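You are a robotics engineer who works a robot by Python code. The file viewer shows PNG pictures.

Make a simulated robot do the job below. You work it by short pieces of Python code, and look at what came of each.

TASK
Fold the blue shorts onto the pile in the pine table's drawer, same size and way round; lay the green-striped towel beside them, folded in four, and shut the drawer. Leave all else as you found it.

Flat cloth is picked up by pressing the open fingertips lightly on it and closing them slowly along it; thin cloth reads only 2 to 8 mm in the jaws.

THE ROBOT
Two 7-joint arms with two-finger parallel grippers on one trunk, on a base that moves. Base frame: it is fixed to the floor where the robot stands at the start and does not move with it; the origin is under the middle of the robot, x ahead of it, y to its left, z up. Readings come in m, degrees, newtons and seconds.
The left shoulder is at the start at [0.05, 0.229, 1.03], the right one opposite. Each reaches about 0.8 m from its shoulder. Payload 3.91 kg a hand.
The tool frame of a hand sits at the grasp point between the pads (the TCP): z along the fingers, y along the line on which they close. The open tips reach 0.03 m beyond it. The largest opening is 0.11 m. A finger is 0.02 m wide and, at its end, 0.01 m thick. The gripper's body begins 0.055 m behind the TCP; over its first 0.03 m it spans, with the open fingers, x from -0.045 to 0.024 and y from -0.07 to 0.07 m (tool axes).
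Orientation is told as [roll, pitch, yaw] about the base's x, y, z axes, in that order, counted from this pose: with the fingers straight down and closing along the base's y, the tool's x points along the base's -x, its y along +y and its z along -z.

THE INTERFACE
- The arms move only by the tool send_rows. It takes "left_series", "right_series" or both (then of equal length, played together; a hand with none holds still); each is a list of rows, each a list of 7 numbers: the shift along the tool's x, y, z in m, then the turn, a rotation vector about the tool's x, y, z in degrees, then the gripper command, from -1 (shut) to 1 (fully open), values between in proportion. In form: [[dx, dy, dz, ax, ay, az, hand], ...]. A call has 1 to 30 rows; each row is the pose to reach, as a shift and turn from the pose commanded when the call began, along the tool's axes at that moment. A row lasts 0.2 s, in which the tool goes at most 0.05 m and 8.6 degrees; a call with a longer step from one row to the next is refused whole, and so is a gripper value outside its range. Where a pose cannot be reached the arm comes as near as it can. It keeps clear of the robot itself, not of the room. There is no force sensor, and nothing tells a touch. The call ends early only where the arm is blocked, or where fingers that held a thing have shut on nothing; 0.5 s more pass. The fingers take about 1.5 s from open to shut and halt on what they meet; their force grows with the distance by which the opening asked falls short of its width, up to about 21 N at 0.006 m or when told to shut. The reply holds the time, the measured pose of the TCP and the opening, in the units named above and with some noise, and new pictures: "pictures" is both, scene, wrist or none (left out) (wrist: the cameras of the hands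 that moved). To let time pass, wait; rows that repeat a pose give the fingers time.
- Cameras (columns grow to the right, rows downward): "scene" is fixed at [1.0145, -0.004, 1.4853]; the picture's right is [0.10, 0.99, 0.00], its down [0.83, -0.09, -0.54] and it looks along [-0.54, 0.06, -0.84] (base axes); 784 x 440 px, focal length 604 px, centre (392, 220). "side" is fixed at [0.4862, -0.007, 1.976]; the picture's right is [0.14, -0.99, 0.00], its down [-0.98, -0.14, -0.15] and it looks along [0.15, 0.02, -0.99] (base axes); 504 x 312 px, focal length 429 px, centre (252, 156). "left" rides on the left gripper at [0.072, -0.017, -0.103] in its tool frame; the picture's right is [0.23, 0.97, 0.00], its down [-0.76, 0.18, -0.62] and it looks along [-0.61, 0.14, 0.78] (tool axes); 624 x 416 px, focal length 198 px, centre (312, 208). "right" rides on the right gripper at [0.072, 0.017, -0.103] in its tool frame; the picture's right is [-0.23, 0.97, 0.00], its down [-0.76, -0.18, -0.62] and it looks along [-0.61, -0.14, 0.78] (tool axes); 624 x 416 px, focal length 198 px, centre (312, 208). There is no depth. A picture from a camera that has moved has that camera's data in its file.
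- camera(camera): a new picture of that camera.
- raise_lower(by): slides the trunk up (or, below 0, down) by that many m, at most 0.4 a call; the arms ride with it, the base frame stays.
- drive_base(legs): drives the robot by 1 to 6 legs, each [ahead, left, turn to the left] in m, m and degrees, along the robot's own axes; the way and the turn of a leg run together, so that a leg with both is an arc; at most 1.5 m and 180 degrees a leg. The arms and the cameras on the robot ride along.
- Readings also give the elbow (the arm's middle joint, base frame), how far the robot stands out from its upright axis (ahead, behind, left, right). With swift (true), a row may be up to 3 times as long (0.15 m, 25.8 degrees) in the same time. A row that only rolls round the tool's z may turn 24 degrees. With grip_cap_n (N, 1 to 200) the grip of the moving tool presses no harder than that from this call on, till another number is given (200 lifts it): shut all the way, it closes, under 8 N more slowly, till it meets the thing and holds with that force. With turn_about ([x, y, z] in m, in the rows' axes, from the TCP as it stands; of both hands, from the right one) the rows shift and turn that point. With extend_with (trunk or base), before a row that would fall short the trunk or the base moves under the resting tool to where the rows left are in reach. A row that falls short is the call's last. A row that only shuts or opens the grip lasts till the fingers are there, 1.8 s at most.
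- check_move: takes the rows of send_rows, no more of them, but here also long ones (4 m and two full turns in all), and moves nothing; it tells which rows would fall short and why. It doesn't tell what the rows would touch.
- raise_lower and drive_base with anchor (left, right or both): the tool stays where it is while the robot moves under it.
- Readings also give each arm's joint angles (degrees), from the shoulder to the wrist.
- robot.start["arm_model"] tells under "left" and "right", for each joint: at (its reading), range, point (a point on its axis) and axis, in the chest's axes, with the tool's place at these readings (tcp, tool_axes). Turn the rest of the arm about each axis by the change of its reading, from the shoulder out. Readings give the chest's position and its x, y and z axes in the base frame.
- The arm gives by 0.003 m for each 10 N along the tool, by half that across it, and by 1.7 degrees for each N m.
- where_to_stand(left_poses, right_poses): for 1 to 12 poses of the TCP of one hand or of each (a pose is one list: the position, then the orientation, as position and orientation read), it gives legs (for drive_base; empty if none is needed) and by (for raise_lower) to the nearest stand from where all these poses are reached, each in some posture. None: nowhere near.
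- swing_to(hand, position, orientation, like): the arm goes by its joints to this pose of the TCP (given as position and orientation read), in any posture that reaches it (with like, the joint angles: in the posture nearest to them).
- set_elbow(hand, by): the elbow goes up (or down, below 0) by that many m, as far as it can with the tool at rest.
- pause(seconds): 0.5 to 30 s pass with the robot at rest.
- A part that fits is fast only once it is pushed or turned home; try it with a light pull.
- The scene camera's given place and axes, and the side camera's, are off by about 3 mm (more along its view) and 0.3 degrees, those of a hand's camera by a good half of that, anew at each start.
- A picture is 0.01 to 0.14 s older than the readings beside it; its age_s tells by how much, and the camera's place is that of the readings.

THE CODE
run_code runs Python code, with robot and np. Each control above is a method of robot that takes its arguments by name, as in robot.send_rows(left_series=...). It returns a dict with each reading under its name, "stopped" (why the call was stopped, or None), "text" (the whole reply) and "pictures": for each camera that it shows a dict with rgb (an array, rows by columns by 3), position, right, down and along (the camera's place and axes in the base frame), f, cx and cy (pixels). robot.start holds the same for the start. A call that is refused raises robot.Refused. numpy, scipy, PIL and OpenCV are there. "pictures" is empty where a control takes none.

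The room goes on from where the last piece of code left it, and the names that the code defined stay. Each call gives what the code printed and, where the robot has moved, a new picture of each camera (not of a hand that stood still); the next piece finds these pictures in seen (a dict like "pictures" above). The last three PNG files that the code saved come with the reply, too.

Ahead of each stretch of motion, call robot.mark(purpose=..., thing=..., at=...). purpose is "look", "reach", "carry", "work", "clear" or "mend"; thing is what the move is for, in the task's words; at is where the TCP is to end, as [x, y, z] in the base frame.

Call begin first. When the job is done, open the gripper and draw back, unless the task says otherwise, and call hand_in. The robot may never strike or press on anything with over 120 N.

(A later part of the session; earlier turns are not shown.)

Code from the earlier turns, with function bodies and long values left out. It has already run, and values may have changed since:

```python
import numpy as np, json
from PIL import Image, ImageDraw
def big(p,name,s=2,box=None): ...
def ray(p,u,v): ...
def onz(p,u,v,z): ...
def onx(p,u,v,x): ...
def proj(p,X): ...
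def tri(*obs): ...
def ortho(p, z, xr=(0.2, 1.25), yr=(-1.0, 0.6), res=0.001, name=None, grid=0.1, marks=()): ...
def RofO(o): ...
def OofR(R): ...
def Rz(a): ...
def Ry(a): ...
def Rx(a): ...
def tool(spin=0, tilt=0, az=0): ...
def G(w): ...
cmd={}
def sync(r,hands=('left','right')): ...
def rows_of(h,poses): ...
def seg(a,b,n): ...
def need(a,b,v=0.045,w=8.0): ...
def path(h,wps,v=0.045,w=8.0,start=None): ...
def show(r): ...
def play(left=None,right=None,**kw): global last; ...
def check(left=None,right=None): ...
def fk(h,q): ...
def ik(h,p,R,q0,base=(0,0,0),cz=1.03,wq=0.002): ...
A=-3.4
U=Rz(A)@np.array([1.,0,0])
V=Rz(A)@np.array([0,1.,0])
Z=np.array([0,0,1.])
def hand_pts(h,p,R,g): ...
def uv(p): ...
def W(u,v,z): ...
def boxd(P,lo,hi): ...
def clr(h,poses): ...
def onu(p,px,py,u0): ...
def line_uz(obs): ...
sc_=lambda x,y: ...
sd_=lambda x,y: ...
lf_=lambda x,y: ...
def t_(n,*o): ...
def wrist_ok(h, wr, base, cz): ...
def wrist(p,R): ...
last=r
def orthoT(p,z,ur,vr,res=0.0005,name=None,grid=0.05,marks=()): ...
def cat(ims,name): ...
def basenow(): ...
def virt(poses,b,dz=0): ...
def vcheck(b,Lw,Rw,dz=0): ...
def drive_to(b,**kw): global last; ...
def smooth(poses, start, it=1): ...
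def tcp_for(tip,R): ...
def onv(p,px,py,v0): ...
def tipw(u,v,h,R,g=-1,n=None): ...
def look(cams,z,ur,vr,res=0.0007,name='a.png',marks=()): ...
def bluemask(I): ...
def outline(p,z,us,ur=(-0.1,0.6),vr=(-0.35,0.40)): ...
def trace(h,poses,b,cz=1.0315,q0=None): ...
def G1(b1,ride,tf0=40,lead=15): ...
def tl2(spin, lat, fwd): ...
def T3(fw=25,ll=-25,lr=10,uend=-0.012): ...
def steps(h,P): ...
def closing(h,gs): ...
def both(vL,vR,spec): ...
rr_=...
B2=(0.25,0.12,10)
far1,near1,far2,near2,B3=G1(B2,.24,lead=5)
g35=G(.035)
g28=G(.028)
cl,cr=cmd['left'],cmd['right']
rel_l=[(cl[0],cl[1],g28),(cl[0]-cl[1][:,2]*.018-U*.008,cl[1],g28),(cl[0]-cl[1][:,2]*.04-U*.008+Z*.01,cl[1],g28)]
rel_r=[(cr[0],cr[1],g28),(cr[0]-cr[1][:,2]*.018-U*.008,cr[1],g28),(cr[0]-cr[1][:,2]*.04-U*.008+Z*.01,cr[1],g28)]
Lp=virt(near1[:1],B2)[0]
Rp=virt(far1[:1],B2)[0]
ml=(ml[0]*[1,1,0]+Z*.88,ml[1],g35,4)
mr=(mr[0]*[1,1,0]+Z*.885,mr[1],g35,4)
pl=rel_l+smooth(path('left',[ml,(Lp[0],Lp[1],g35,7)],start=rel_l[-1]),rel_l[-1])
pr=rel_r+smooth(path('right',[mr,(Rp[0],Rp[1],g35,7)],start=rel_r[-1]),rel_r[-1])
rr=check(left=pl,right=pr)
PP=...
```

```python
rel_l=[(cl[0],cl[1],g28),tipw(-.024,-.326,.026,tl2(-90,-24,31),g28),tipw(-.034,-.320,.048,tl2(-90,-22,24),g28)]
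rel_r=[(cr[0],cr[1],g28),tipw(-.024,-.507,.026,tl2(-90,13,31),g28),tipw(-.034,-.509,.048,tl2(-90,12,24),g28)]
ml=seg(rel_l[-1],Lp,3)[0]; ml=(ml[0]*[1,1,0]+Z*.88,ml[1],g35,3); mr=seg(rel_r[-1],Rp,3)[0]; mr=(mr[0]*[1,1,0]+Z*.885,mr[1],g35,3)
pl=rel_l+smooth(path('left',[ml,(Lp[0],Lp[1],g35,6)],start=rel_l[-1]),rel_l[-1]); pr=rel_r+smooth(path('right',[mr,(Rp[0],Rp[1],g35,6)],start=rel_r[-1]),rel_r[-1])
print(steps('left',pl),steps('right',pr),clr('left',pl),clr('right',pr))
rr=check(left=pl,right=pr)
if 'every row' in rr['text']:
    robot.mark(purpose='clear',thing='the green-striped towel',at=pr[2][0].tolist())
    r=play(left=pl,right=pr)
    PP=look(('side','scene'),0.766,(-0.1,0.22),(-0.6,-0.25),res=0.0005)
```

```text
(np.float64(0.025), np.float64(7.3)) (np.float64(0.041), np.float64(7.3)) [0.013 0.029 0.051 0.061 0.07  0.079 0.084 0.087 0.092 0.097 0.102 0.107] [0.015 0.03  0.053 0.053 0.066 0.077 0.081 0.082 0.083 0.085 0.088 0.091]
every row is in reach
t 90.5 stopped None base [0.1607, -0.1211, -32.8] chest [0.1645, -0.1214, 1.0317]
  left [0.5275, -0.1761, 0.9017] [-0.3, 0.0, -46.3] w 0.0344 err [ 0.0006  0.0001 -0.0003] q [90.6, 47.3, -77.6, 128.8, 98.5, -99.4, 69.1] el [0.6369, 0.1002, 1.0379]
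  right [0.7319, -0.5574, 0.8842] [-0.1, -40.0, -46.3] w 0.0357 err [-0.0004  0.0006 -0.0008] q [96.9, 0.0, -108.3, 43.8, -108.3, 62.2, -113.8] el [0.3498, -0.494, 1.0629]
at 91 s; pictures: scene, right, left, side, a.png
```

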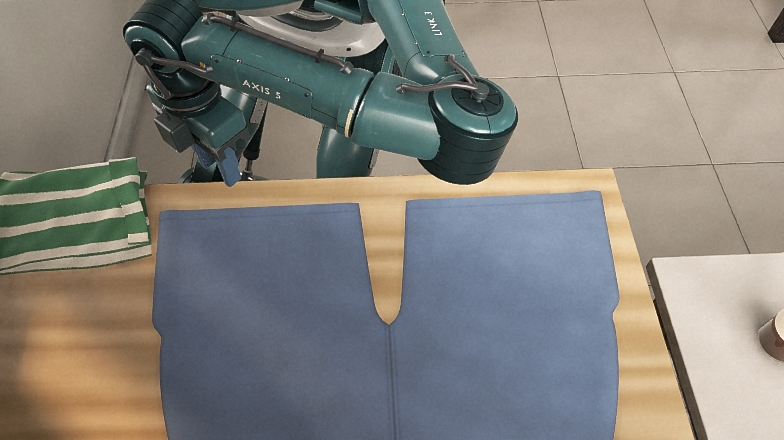

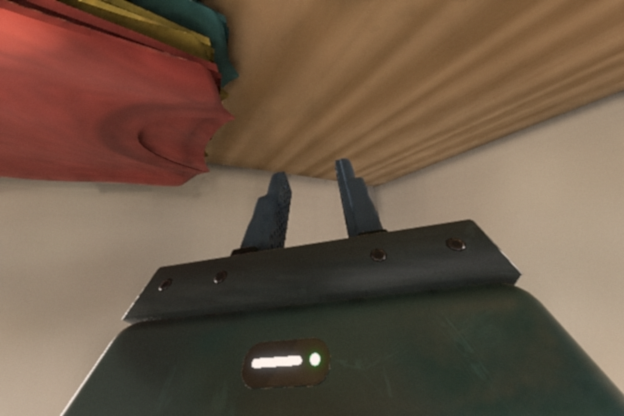

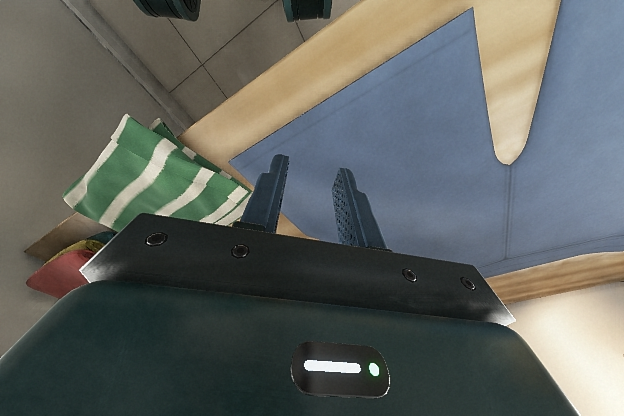

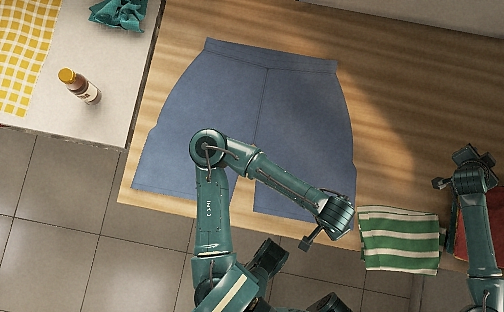

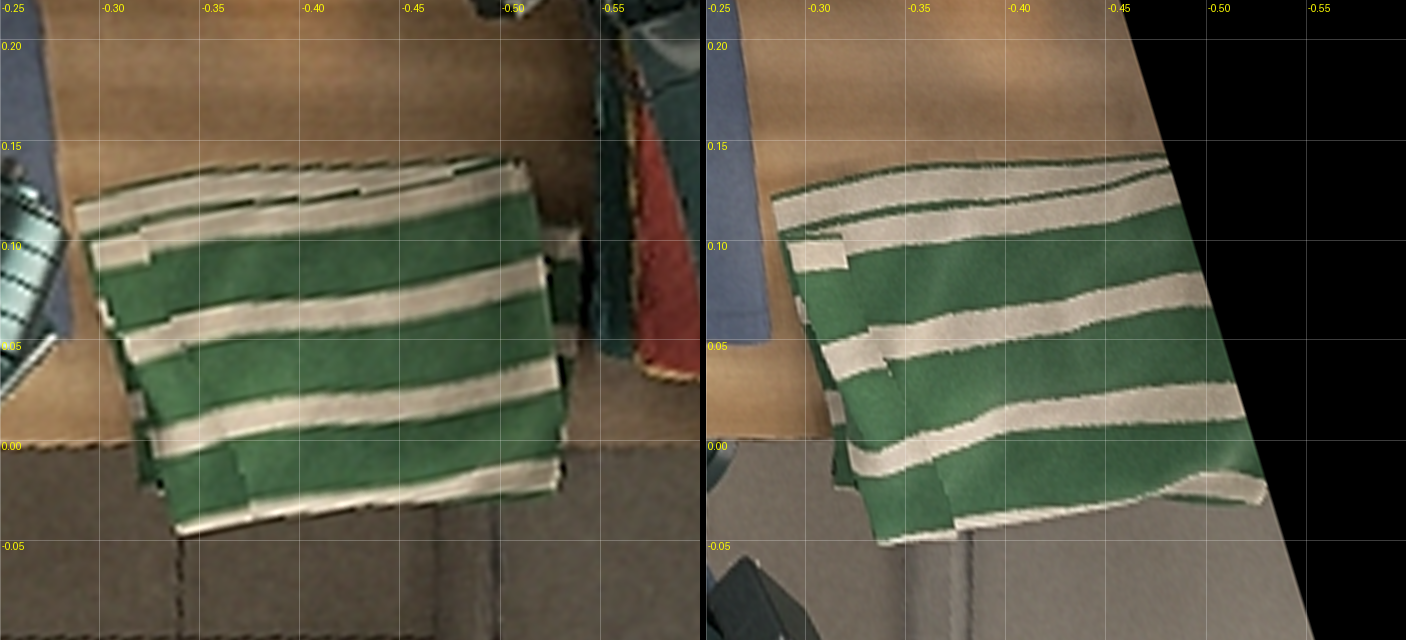

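```python
robot.mark(purpose='reach',thing='the blue shorts',at=far1[0][0].tolist())
r=drive_to(B2)
PP={c:robot.camera(camera=c)['pictures'][c] for c in('left','right')}
cat([orthoT(PP['left'],0.766,(-0.02,0.25),(0.2,0.42),res=0.0004,grid=0.025),orthoT(PP['right'],0.766,(0.35,0.62),(0.1,0.32),res=0.0004,grid=0.025)],'a.png')
```

```text
t 93.6 stopped None base [0.2546, 0.1225, 9.7] chest [0.255, 0.1192, 1.0316]
  left [0.5584, 0.3255, 0.9018] [-0.2, -0.1, -3.6] w 0.0344 err [0. 0. 0.] q [90.6, 47.3, -77.6, 128.8, 98.5, -99.4, 69.2] el [0.452, 0.602, 1.0379]
  right [0.9679, 0.1843, 0.8845] [0.0, -40.0, -3.6] w 0.0357 err [0. 0. 0.] q [96.9, 0.0, -108.3, 43.7, -108.3, 62.1, -113.8] el [0.644, -0.0282, 1.0619]
at 94 s; pictures: scene, right, left, side, a.png
```

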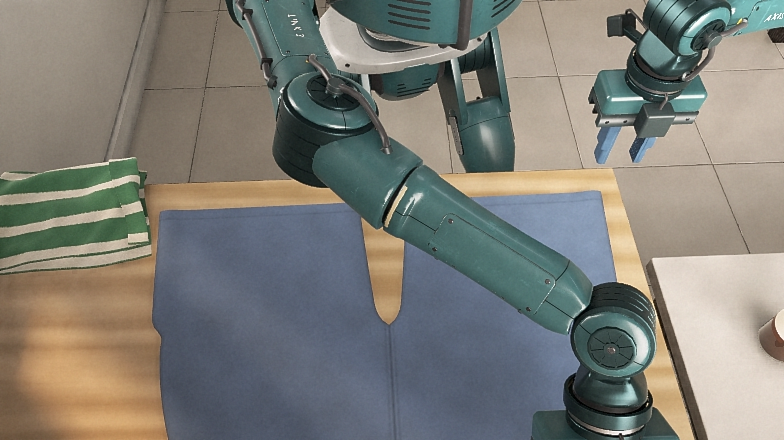

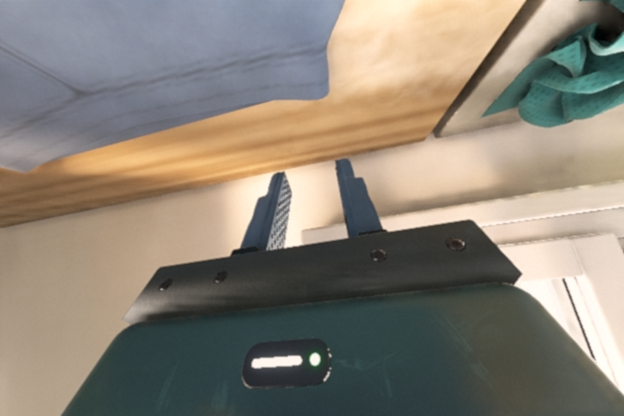

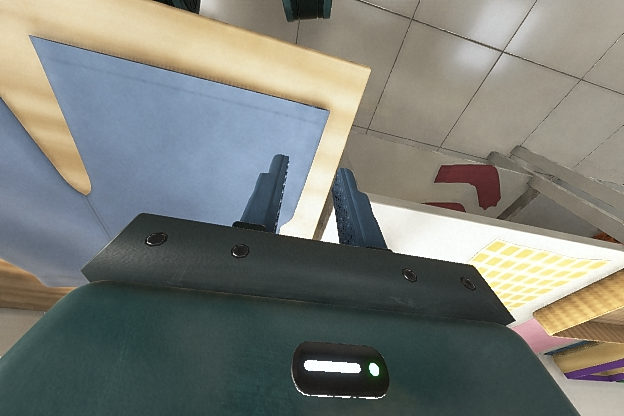

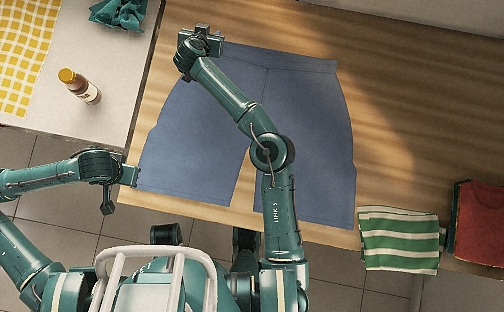

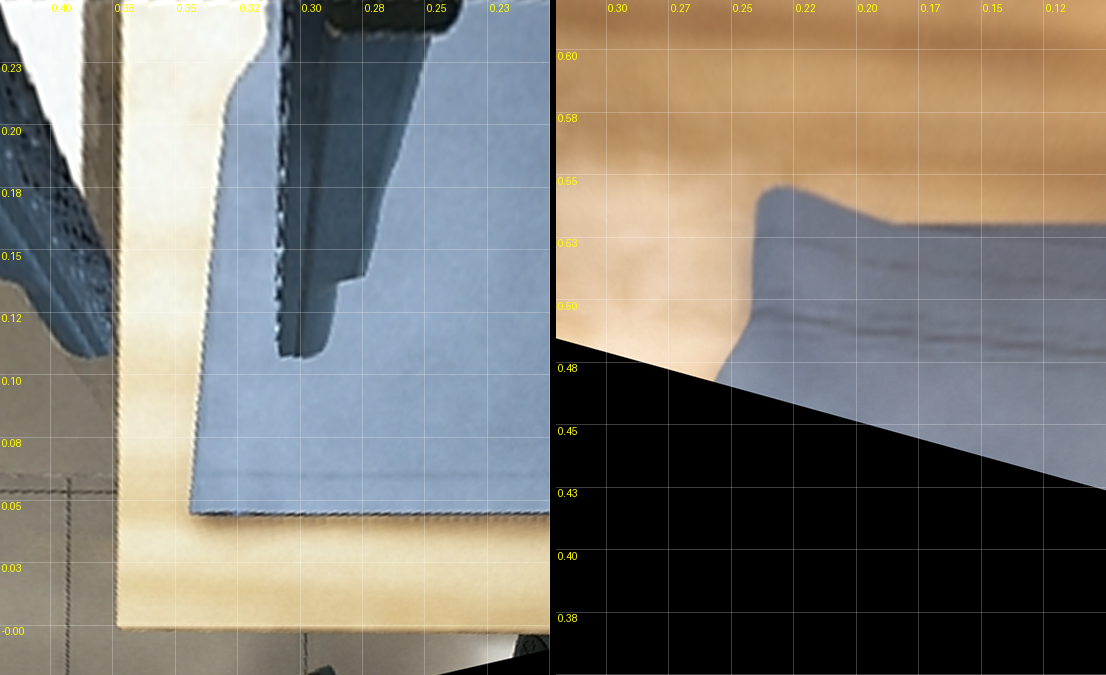

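```python
def overlay(h,p,r,s=8,box=(230,130,400,260)):
    im=big(p,'a.png',s,box); d=ImageDraw.Draw(im); w=r[h+'_width']; R=RofO(r[h+'_orientation']); t=np.array(r[h+'_position'])
    for sg in(-1,1):
        pts=[proj(p,t+R@np.array(q)) for q in[(.01,sg*w/2,-.02),(.01,sg*w/2,.03),(-.01,sg*w/2,.03),(-.01,sg*(w/2+.01),.03),(.01,sg*(w/2+.01),.03),(.01,sg*w/2,.03)]]
        d.line([((a-box[0])*s,(b-box[1])*s) for a,b in pts],fill=(255,0,0),width=1)
    return im
cat([overlay(h,PP[h],last,5) for h in('left','right')],'a.png')
```

```text
at 94 s; pictures: a.png
```

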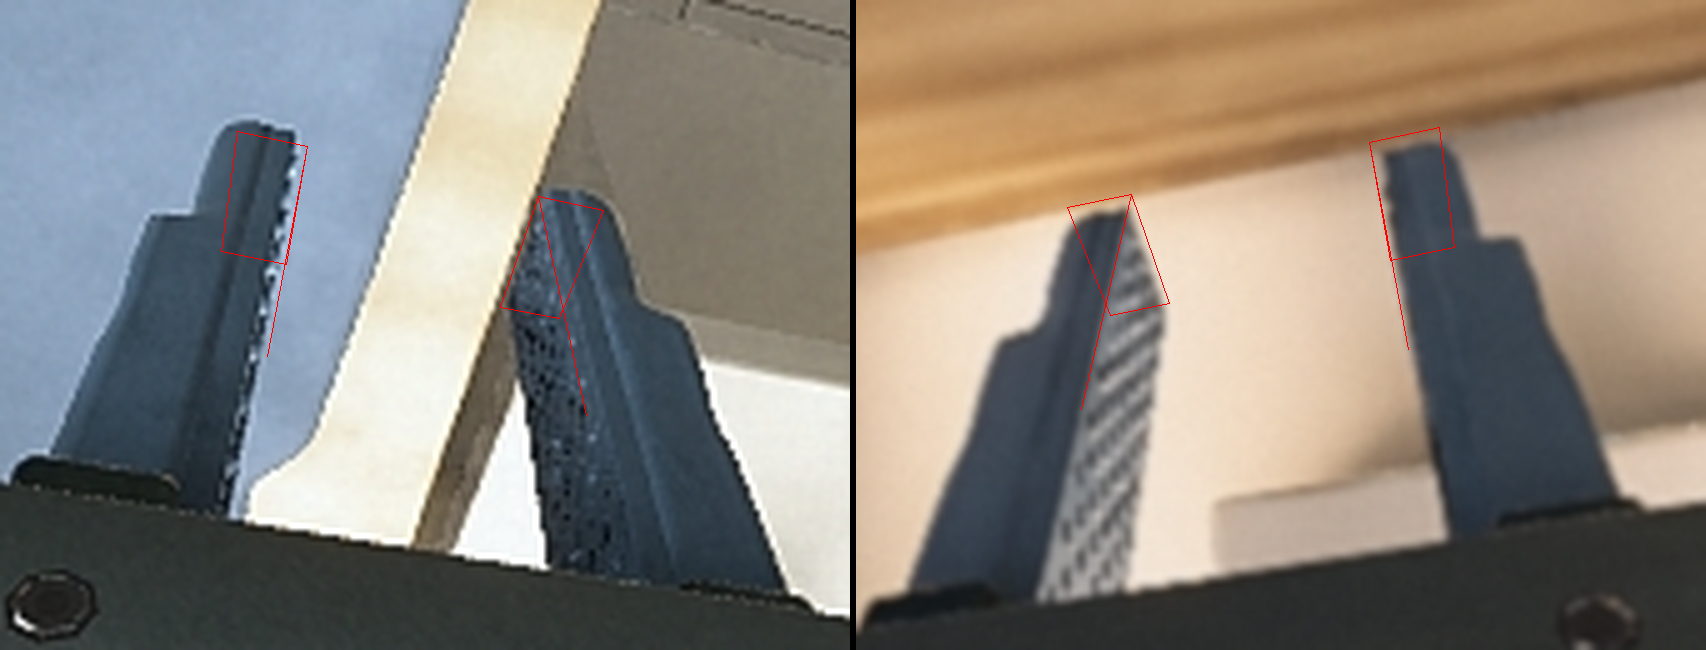

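```python
def lean(R,deg): return Rz(A)@Rx(deg)@Rz(-A)@R   # deg>0: tips lean to the left (+v)
Rn0=lean(tool(A),-3); Rf0=lean(tool(A,40,A),-2.5); g36=G(.036)
Lw=[tipw(.068,.3255,.03,Rn0,g36,n=2),tipw(.068,.3255,.010,Rn0,g36,n=1),tipw(.068,.3255,-.0025,Rn0,g36,n=2)]
Rw=[tipw(.514,.2255,.04,Rf0,g36,n=2),tipw(.515,.2255,.018,Rf0,g36,n=1),tipw(.515,.2255,.005,Rf0,g36,n=2)]
pl=path('left',Lw);pr=path('right',Rw); print(steps('left',pl),steps('right',pr))
rr=check(left=pl,right=pr)
if 'every row' in rr['text']:
    robot.mark(purpose='reach',thing='the blue shorts',at=pl[-1][0].tolist())
    r=play(left=pl,right=pr,pictures='wrist')
    cat([big(r['pictures'][h],'a.png',4,(210,90,420,260)) for h in('left','right')],'a.png')
```

```text
(np.float64(0.04), np.float64(1.4)) (np.float64(0.031), np.float64(1.3))
every row is in reach
t 95.0 stopped None base [0.2546, 0.1227, 9.7] chest [0.254, 0.119, 1.032]
  left [0.5552, 0.3224, 0.7927] [-2.9, -0.1, -3.5] w 0.0344 err [-0.0006 -0.0001  0.0032] q [76.3, 49.4, -86.0, 129.7, 80.2, -88.0, 66.7] el [0.437, 0.6081, 0.9818]
  right [0.9768, 0.1973, 0.794] [-3.6, -40.2, -1.1] w 0.0357 err [0.     0.0006 0.004 ] q [84.5, -11.2, -110.8, 21.9, -110.1, 54.5, -120.1] el [0.6239, 0.0288, 0.9961]
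at 95 s; pictures: scene, right, left, side, a.png
```

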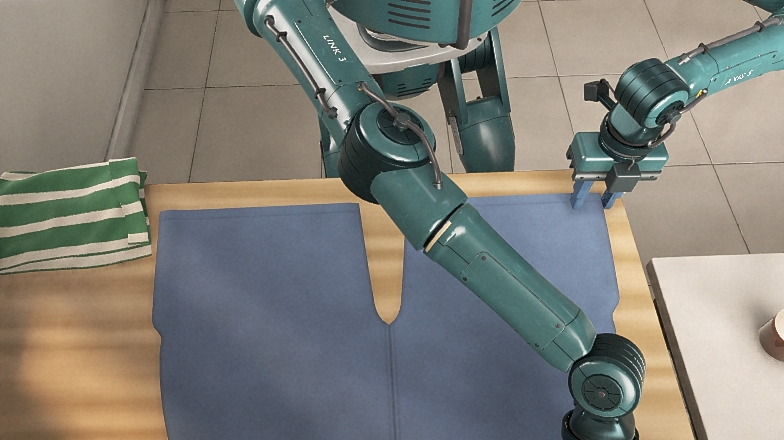

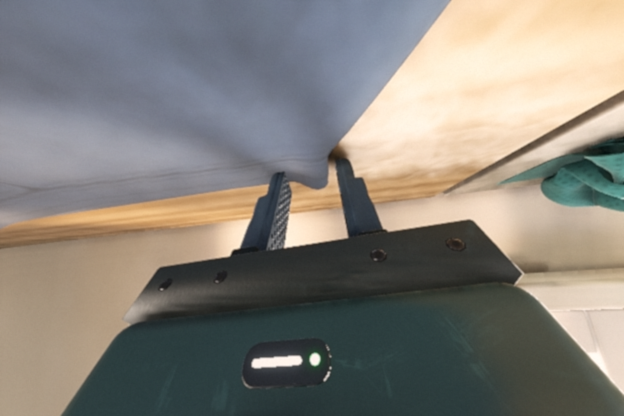

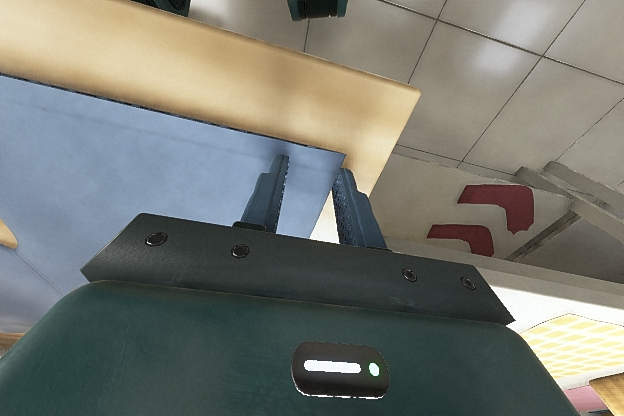

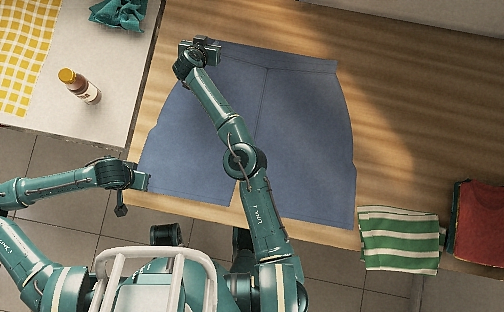

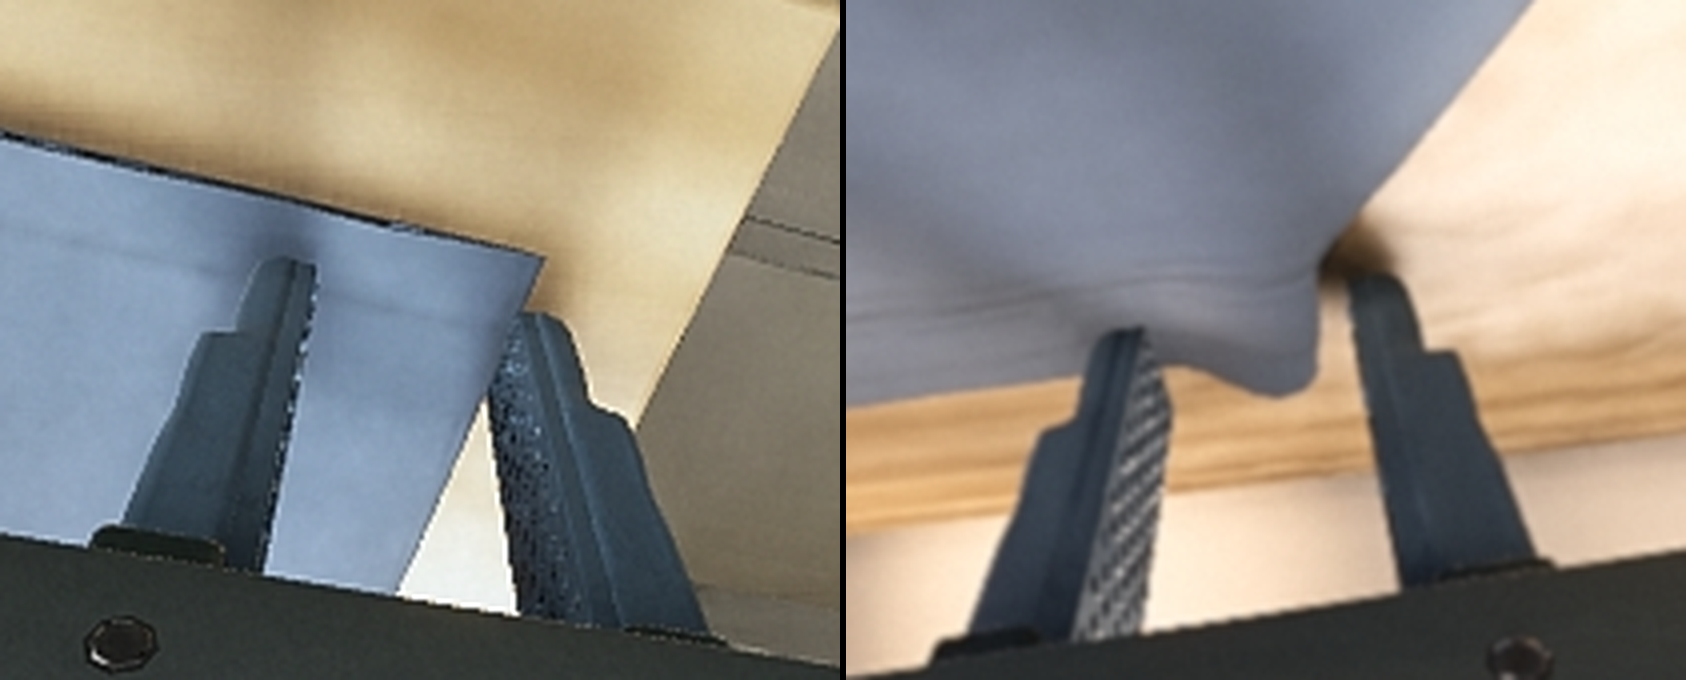

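```python
robot.mark(purpose='work',thing='the blue shorts',at=cmd['left'][0].tolist())
r=play(left=closing('left',[-1]),right=closing('right',[-1]),pictures='wrist')
cat([big(r['pictures'][h],'a.png',4,(210,90,420,260)) for h in('left','right')],'a.png')
```

```text
t 96.4 stopped None base [0.2546, 0.1227, 9.7] chest [0.2539, 0.1189, 1.0317]
  left [0.556, 0.3217, 0.7932] [-3.1, -0.2, -3.6] w 0.0069 err [ 0.0002 -0.0008  0.0037] q [76.3, 49.4, -85.8, 129.6, 80.3, -88.0, 66.5] el [0.437, 0.6081, 0.9818]
  right [0.9772, 0.1963, 0.7951] [-3.8, -40.2, -1.1] w 0.0038 err [ 0.0004 -0.0004  0.0051] q [84.5, -11.4, -110.8, 21.5, -110.0, 54.7, -120.5] el [0.6229, 0.0301, 0.9962]
at 96 s; pictures: scene, right, left, side, a.png
```

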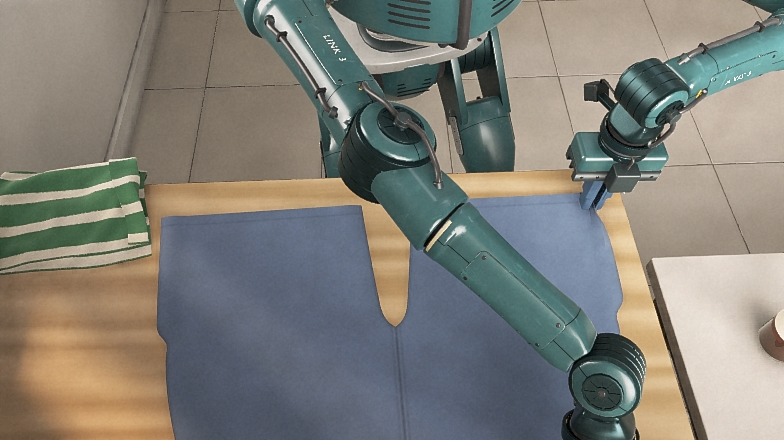

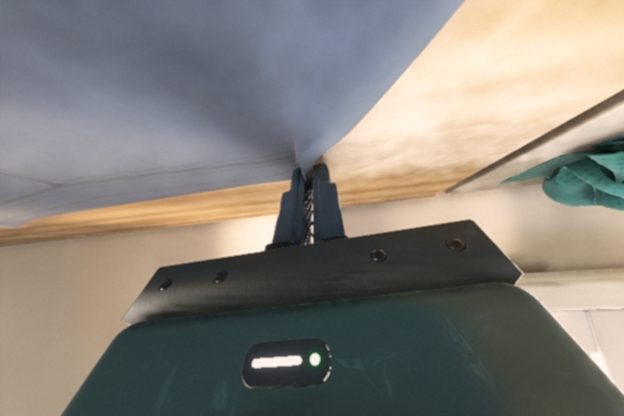

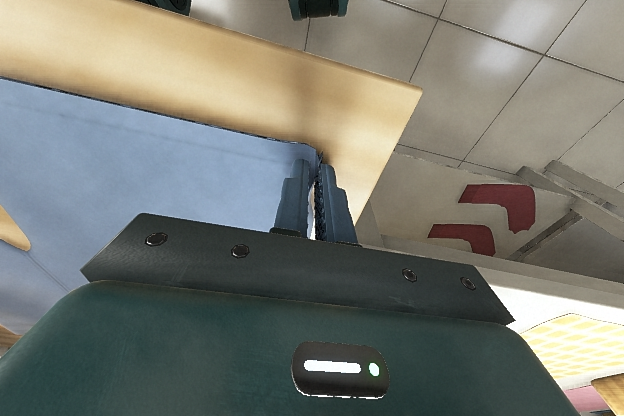

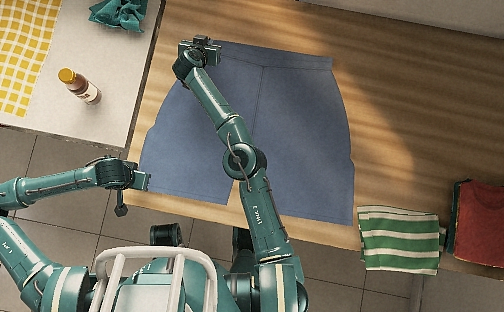

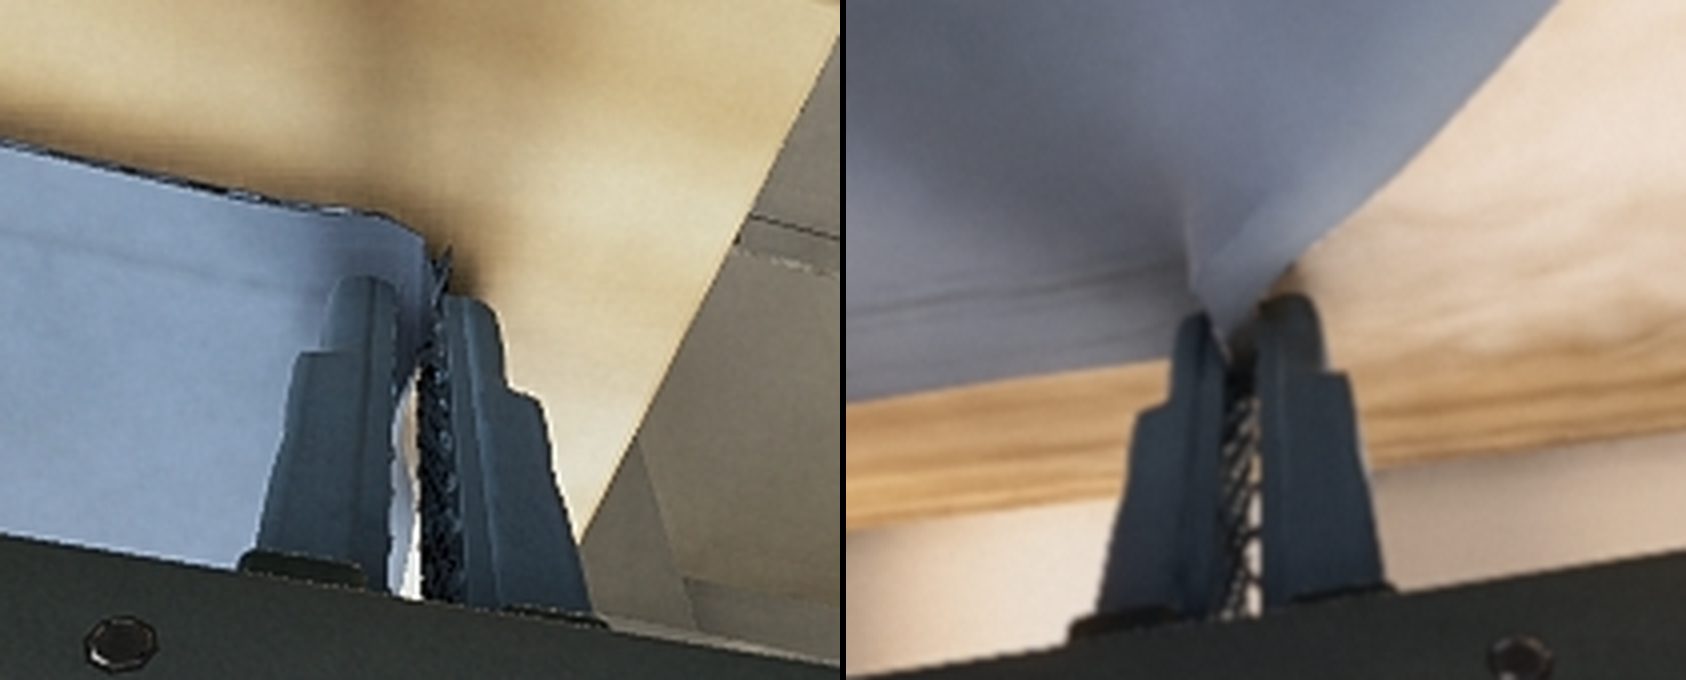

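```python
PP=look(('side','scene'),0.767,(-0.02,0.58),(-0.33,0.38),res=0.0009)
us=[.07,.12,.18,.22,.26,.3,.36,.42,.46,.49,.51]
print(outline(PP['scene'],.767,us[:7]))
```

```text
[(0.07, np.float64(0.35), np.float64(-0.275)), (0.12, np.float64(0.347), np.float64(-0.269)), (0.18, np.float64(0.346), np.float64(-0.262)), (0.22, np.float64(0.341), np.float64(-0.256)), (0.26, np.float64(0.328), np.float64(-0.237)), (0.3, np.float64(0.236), np.float64(-0.232)), (0.36, np.float64(0.254), np.float64(-0.213))]
at 96 s; pictures: a.png
```

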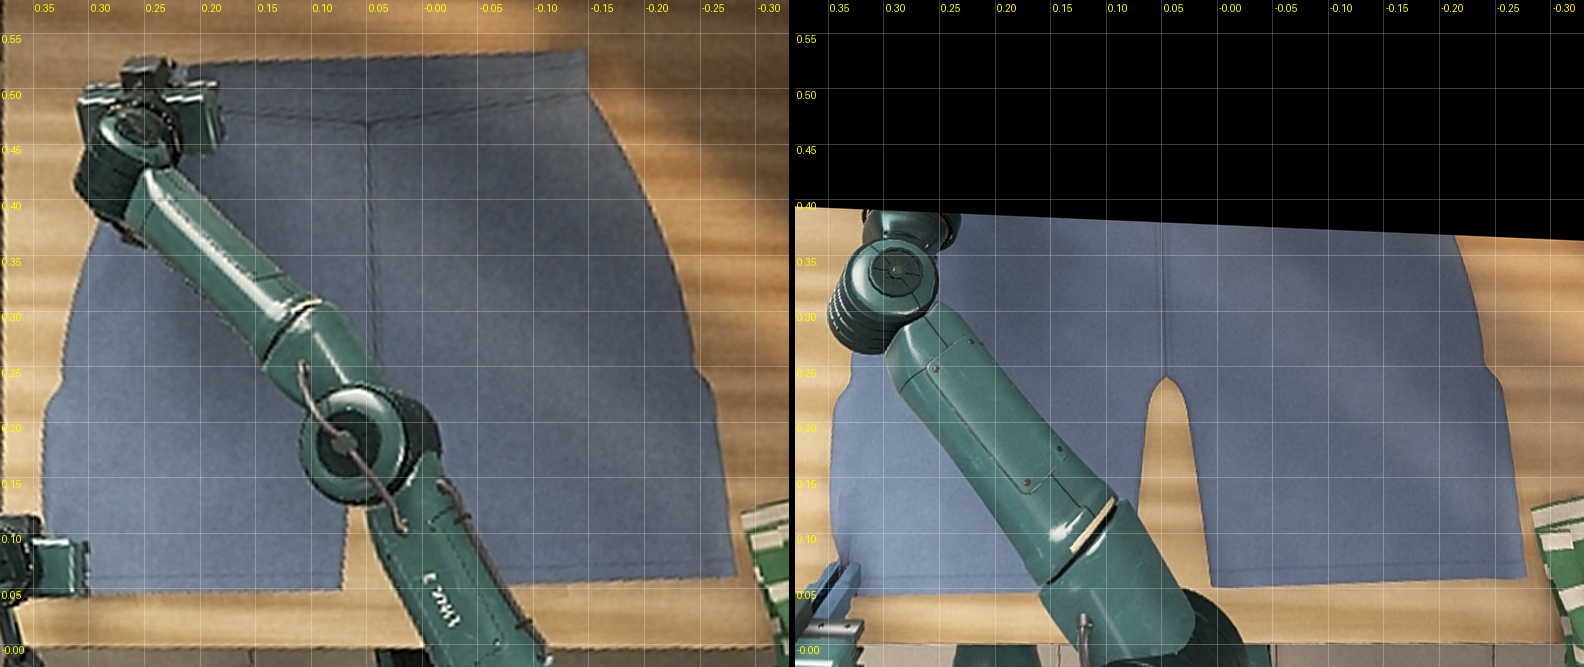

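```python
Rf=lambda t,az=0:tool(A+az,t,A+az); Rn=lambda l:tool(A,l,A-90)
ride=0.21
Lw=[tipw(.069,.322,.025,Rn0,n=1),tipw(.074,.295,.10,Rn(4),n=2),tipw(.080,.235,.195,Rn(7),n=3),tipw(.088,.150,.262,Rn(10),n=3)]
Rw=[tipw(.515,.223,.02,Rf0,n=1),tipw(.513,.210,.055,Rf(38,8),n=2),tipw(.511,.185,.09,Rf(36,17),n=3),tipw(.510,.153,.115,Rf(35,25),n=3)]
pl=path('left',Lw);pr=path('right',Rw); print(steps('left',pl),steps('right',pr))
c=basenow(); B3=(c[0]-V[0]*ride,c[1]-V[1]*ride,c[2])
L3w=[tipw(.088,-.150,.19,Rn(14),n=3),tipw(.085,-.208,.095,Rn(10),n=3),tipw(.083,-.230,.035,Rn(5),n=2)]
R3w=[tipw(.513,-.083,.08,Rf(33,20),n=3),tipw(.516,-.098,.05,Rf(32,14),n=3),tipw(.519,-.102,.03,Rf(32,10),n=2)]
rr=check(left=pl+virt([q[:3] for q in L3w],B3),right=pr+virt([q[:3] for q in R3w],B3))
if 'every row' in rr['text']:
    robot.mark(purpose='work',thing='the blue shorts',at=(pl[-1][0]-V*ride).tolist())
    r=play(left=pl,right=pr)
    print(r['left_width'],r['right_width'])
    if not r['stopped'] and min(r['left_width'],r['right_width'])>0.0012:
        r=drive_to(B3)
```

```text
(np.float64(0.04), np.float64(1.0)) (np.float64(0.02), np.float64(4.3))
every row is in reach
t 99.2 stopped None base [0.2546, 0.1227, 9.7] chest [0.2553, 0.1192, 1.0313]
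  left [0.5662, 0.1504, 1.0535] [-10.0, 0.1, -3.4] w 0.0065 err [ 0.0006  0.0007 -0.    ] q [107.0, 14.5, -67.4, 104.4, 115.2, -100.6, 85.0] el [0.5411, 0.461, 1.1279]
  right [0.9716, 0.1159, 0.902] [0.2, -34.9, 21.4] w 0.0038 err [ 0.0009 -0.0003  0.0004] q [97.9, 18.7, -101.0, 56.5, -95.9, 56.0, -149.5] el [0.65, -0.1281, 1.0691]
0.0065 0.0038
t 101.9 stopped None base [0.2415, -0.0925, 9.7] chest [0.2442, -0.0912, 1.0313]
  left [0.5553, -0.06, 1.0531] [-10.0, 0.1, -3.3] w 0.0063 err [0. 0. 0.] q [107.1, 14.4, -67.4, 104.4, 115.2, -100.6, 85.0] el [0.5301, 0.2498, 1.1279]
  right [0.9607, -0.0928, 0.9018] [0.2, -34.9, 21.5] w 0.0038 err [0. 0. 0.] q [97.9, 18.7, -101.0, 56.5, -95.9, 56.0, -149.4] el [0.6389, -0.3381, 1.069]
at 102 s; pictures: scene, right, left, side
```

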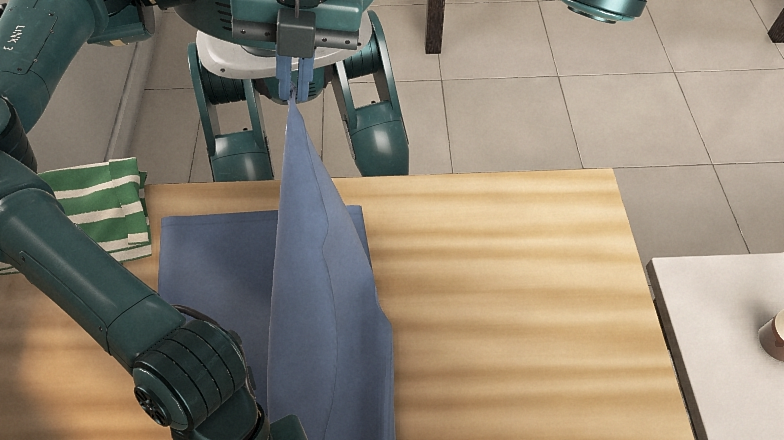

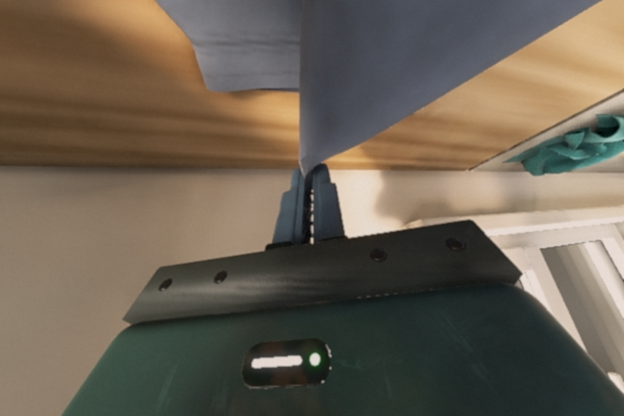

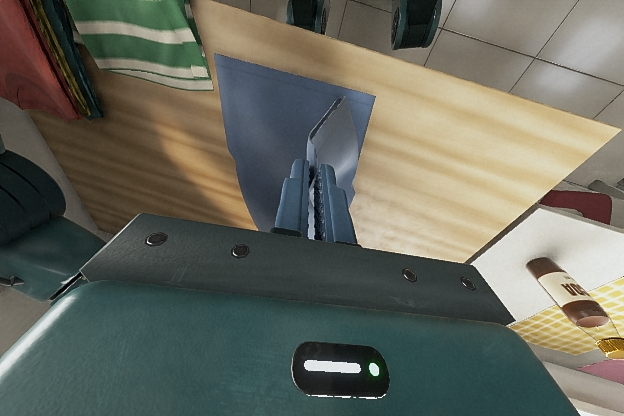

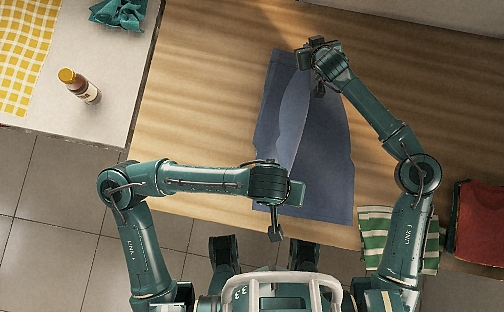

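```python
PP={c:robot.camera(camera=c)['pictures'][c] for c in('scene','left','right','side')}
big(PP['scene'],'a.png',3,(150,50,450,440)); big(PP['left'],'b.png',5,(200,40,400,240)); big(PP['side'],'c.png',6,(230,30,380,240))
print(uv(onz(PP['left'],345,96,.77)),uv(onz(PP['left'],376,97,.766)))
```

```text
[ 0.0631 -0.0526  0.77  ] [ 0.052  -0.0022  0.766 ]
at 103 s; pictures: a.png, b.png, c.png
```

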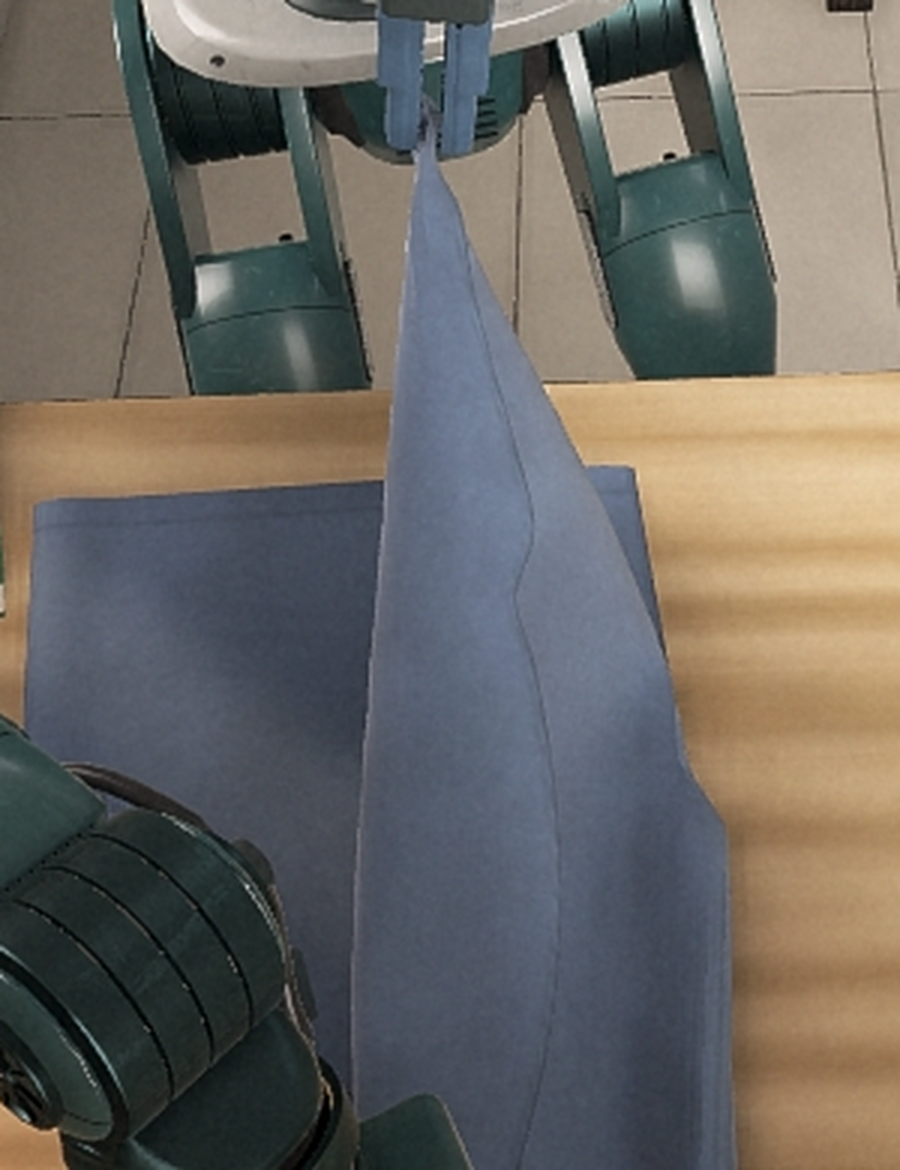

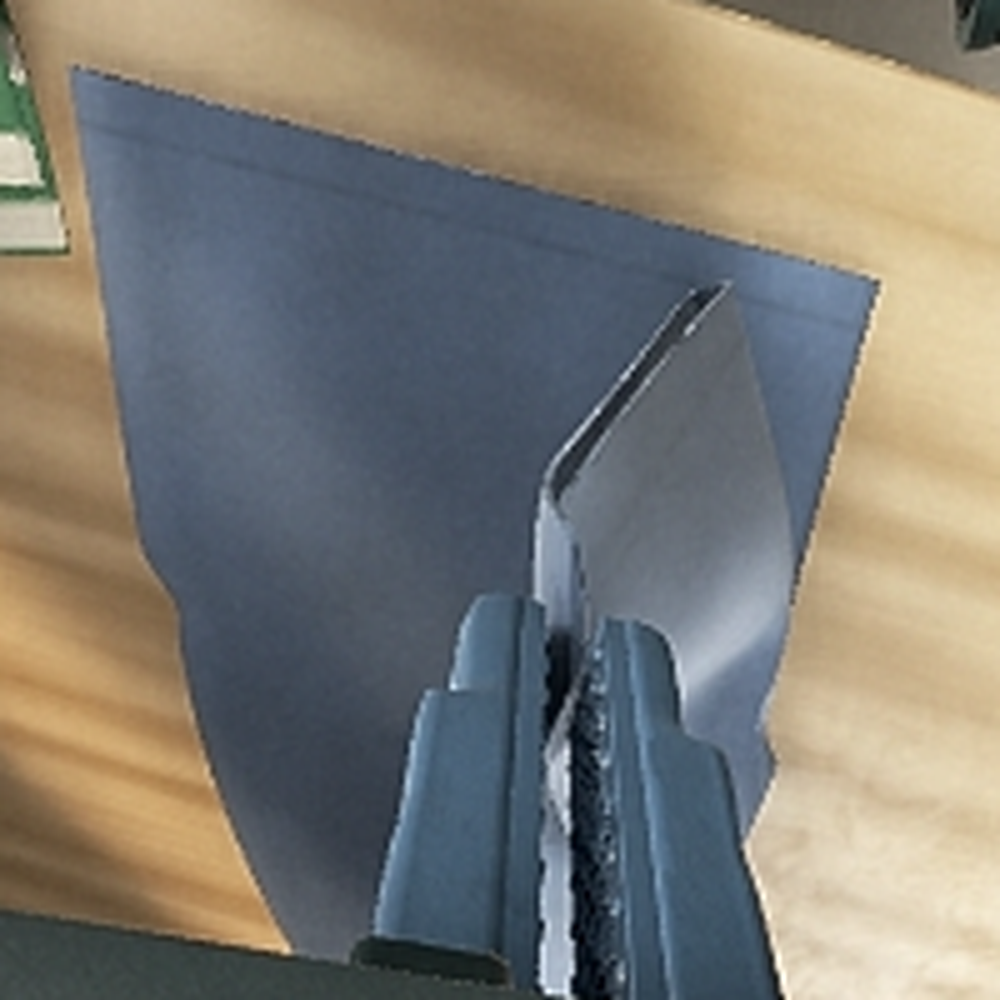

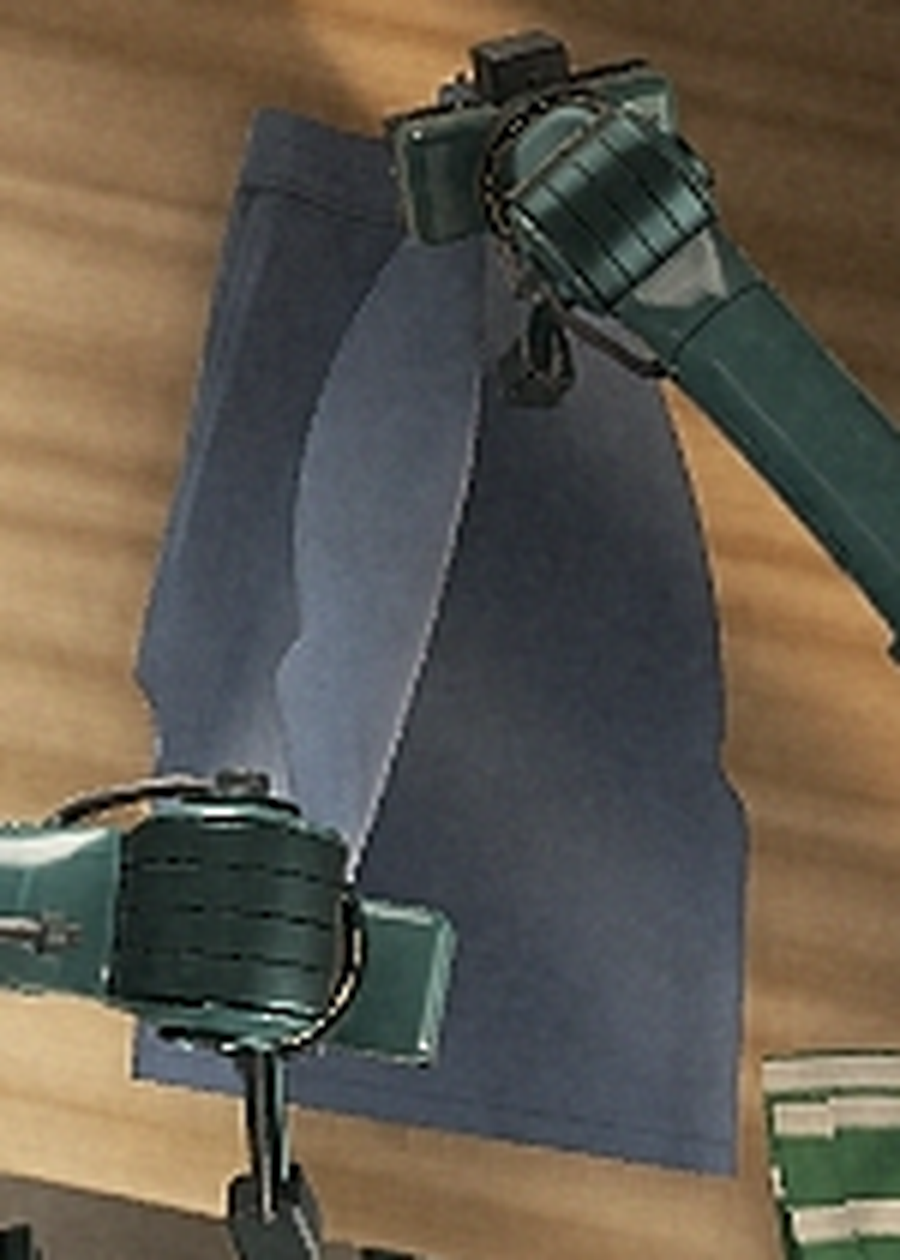

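```python
Lw=[tipw(.088,.02,.258,Rn(4),n=2),tipw(.088,.0,.228,Rn(6),n=2),tipw(.088,-.085,.178,Rn(12),n=3),tipw(.087,-.175,.11,Rn(12),n=3),tipw(.084,-.222,.055,Rn(8),n=2),tipw(.083,-.236,.03,Rn(5),n=1)]
Rw=[tipw(.510,-.05,.112,Rf(35,25),n=2),tipw(.510,-.052,.108,Rf(35,25),n=2),tipw(.512,-.07,.09,Rf(34,22),n=3),tipw(.515,-.09,.06,Rf(33,16),n=3),tipw(.518,-.10,.04,Rf(32,12),n=2),tipw(.519,-.104,.028,Rf(32,10),n=1)]
pl=path('left',Lw);pr=path('right',Rw); print(steps('left',pl),steps('right',pr))
rr=check(left=pl,right=pr)
if 'every row' in rr['text']:
    robot.mark(purpose='work',thing='the blue shorts',at=pl[-1][0].tolist())
    r=play(left=pl,right=pr)
    PP=look(('side','scene'),0.769,(-0.02,0.58),(-0.33,0.15),res=0.0007)
```

```text
(np.float64(0.038), np.float64(3.0)) (np.float64(0.013), np.float64(2.1))
every row is in reach
t 106.5 stopped None base [0.2415, -0.0928, 9.7] chest [0.2442, -0.092, 1.0309]
  left [0.5374, -0.2377, 0.8226] [-5.1, 0.1, -3.2] w 0.0063 err [-0.0001  0.0002  0.0007] q [93.7, -18.2, -96.0, 89.5, 93.4, -77.8, 94.3] el [0.5579, 0.077, 1.048]
  right [0.9644, -0.136, 0.8157] [0.0, -32.0, 6.7] w 0.0038 err [-0.0002  0.0004  0.0003] q [91.9, 19.2, -106.3, 55.5, -103.2, 54.3, -132.1] el [0.6408, -0.341, 1.035]
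at 107 s; pictures: scene, right, left, side, a.png
```

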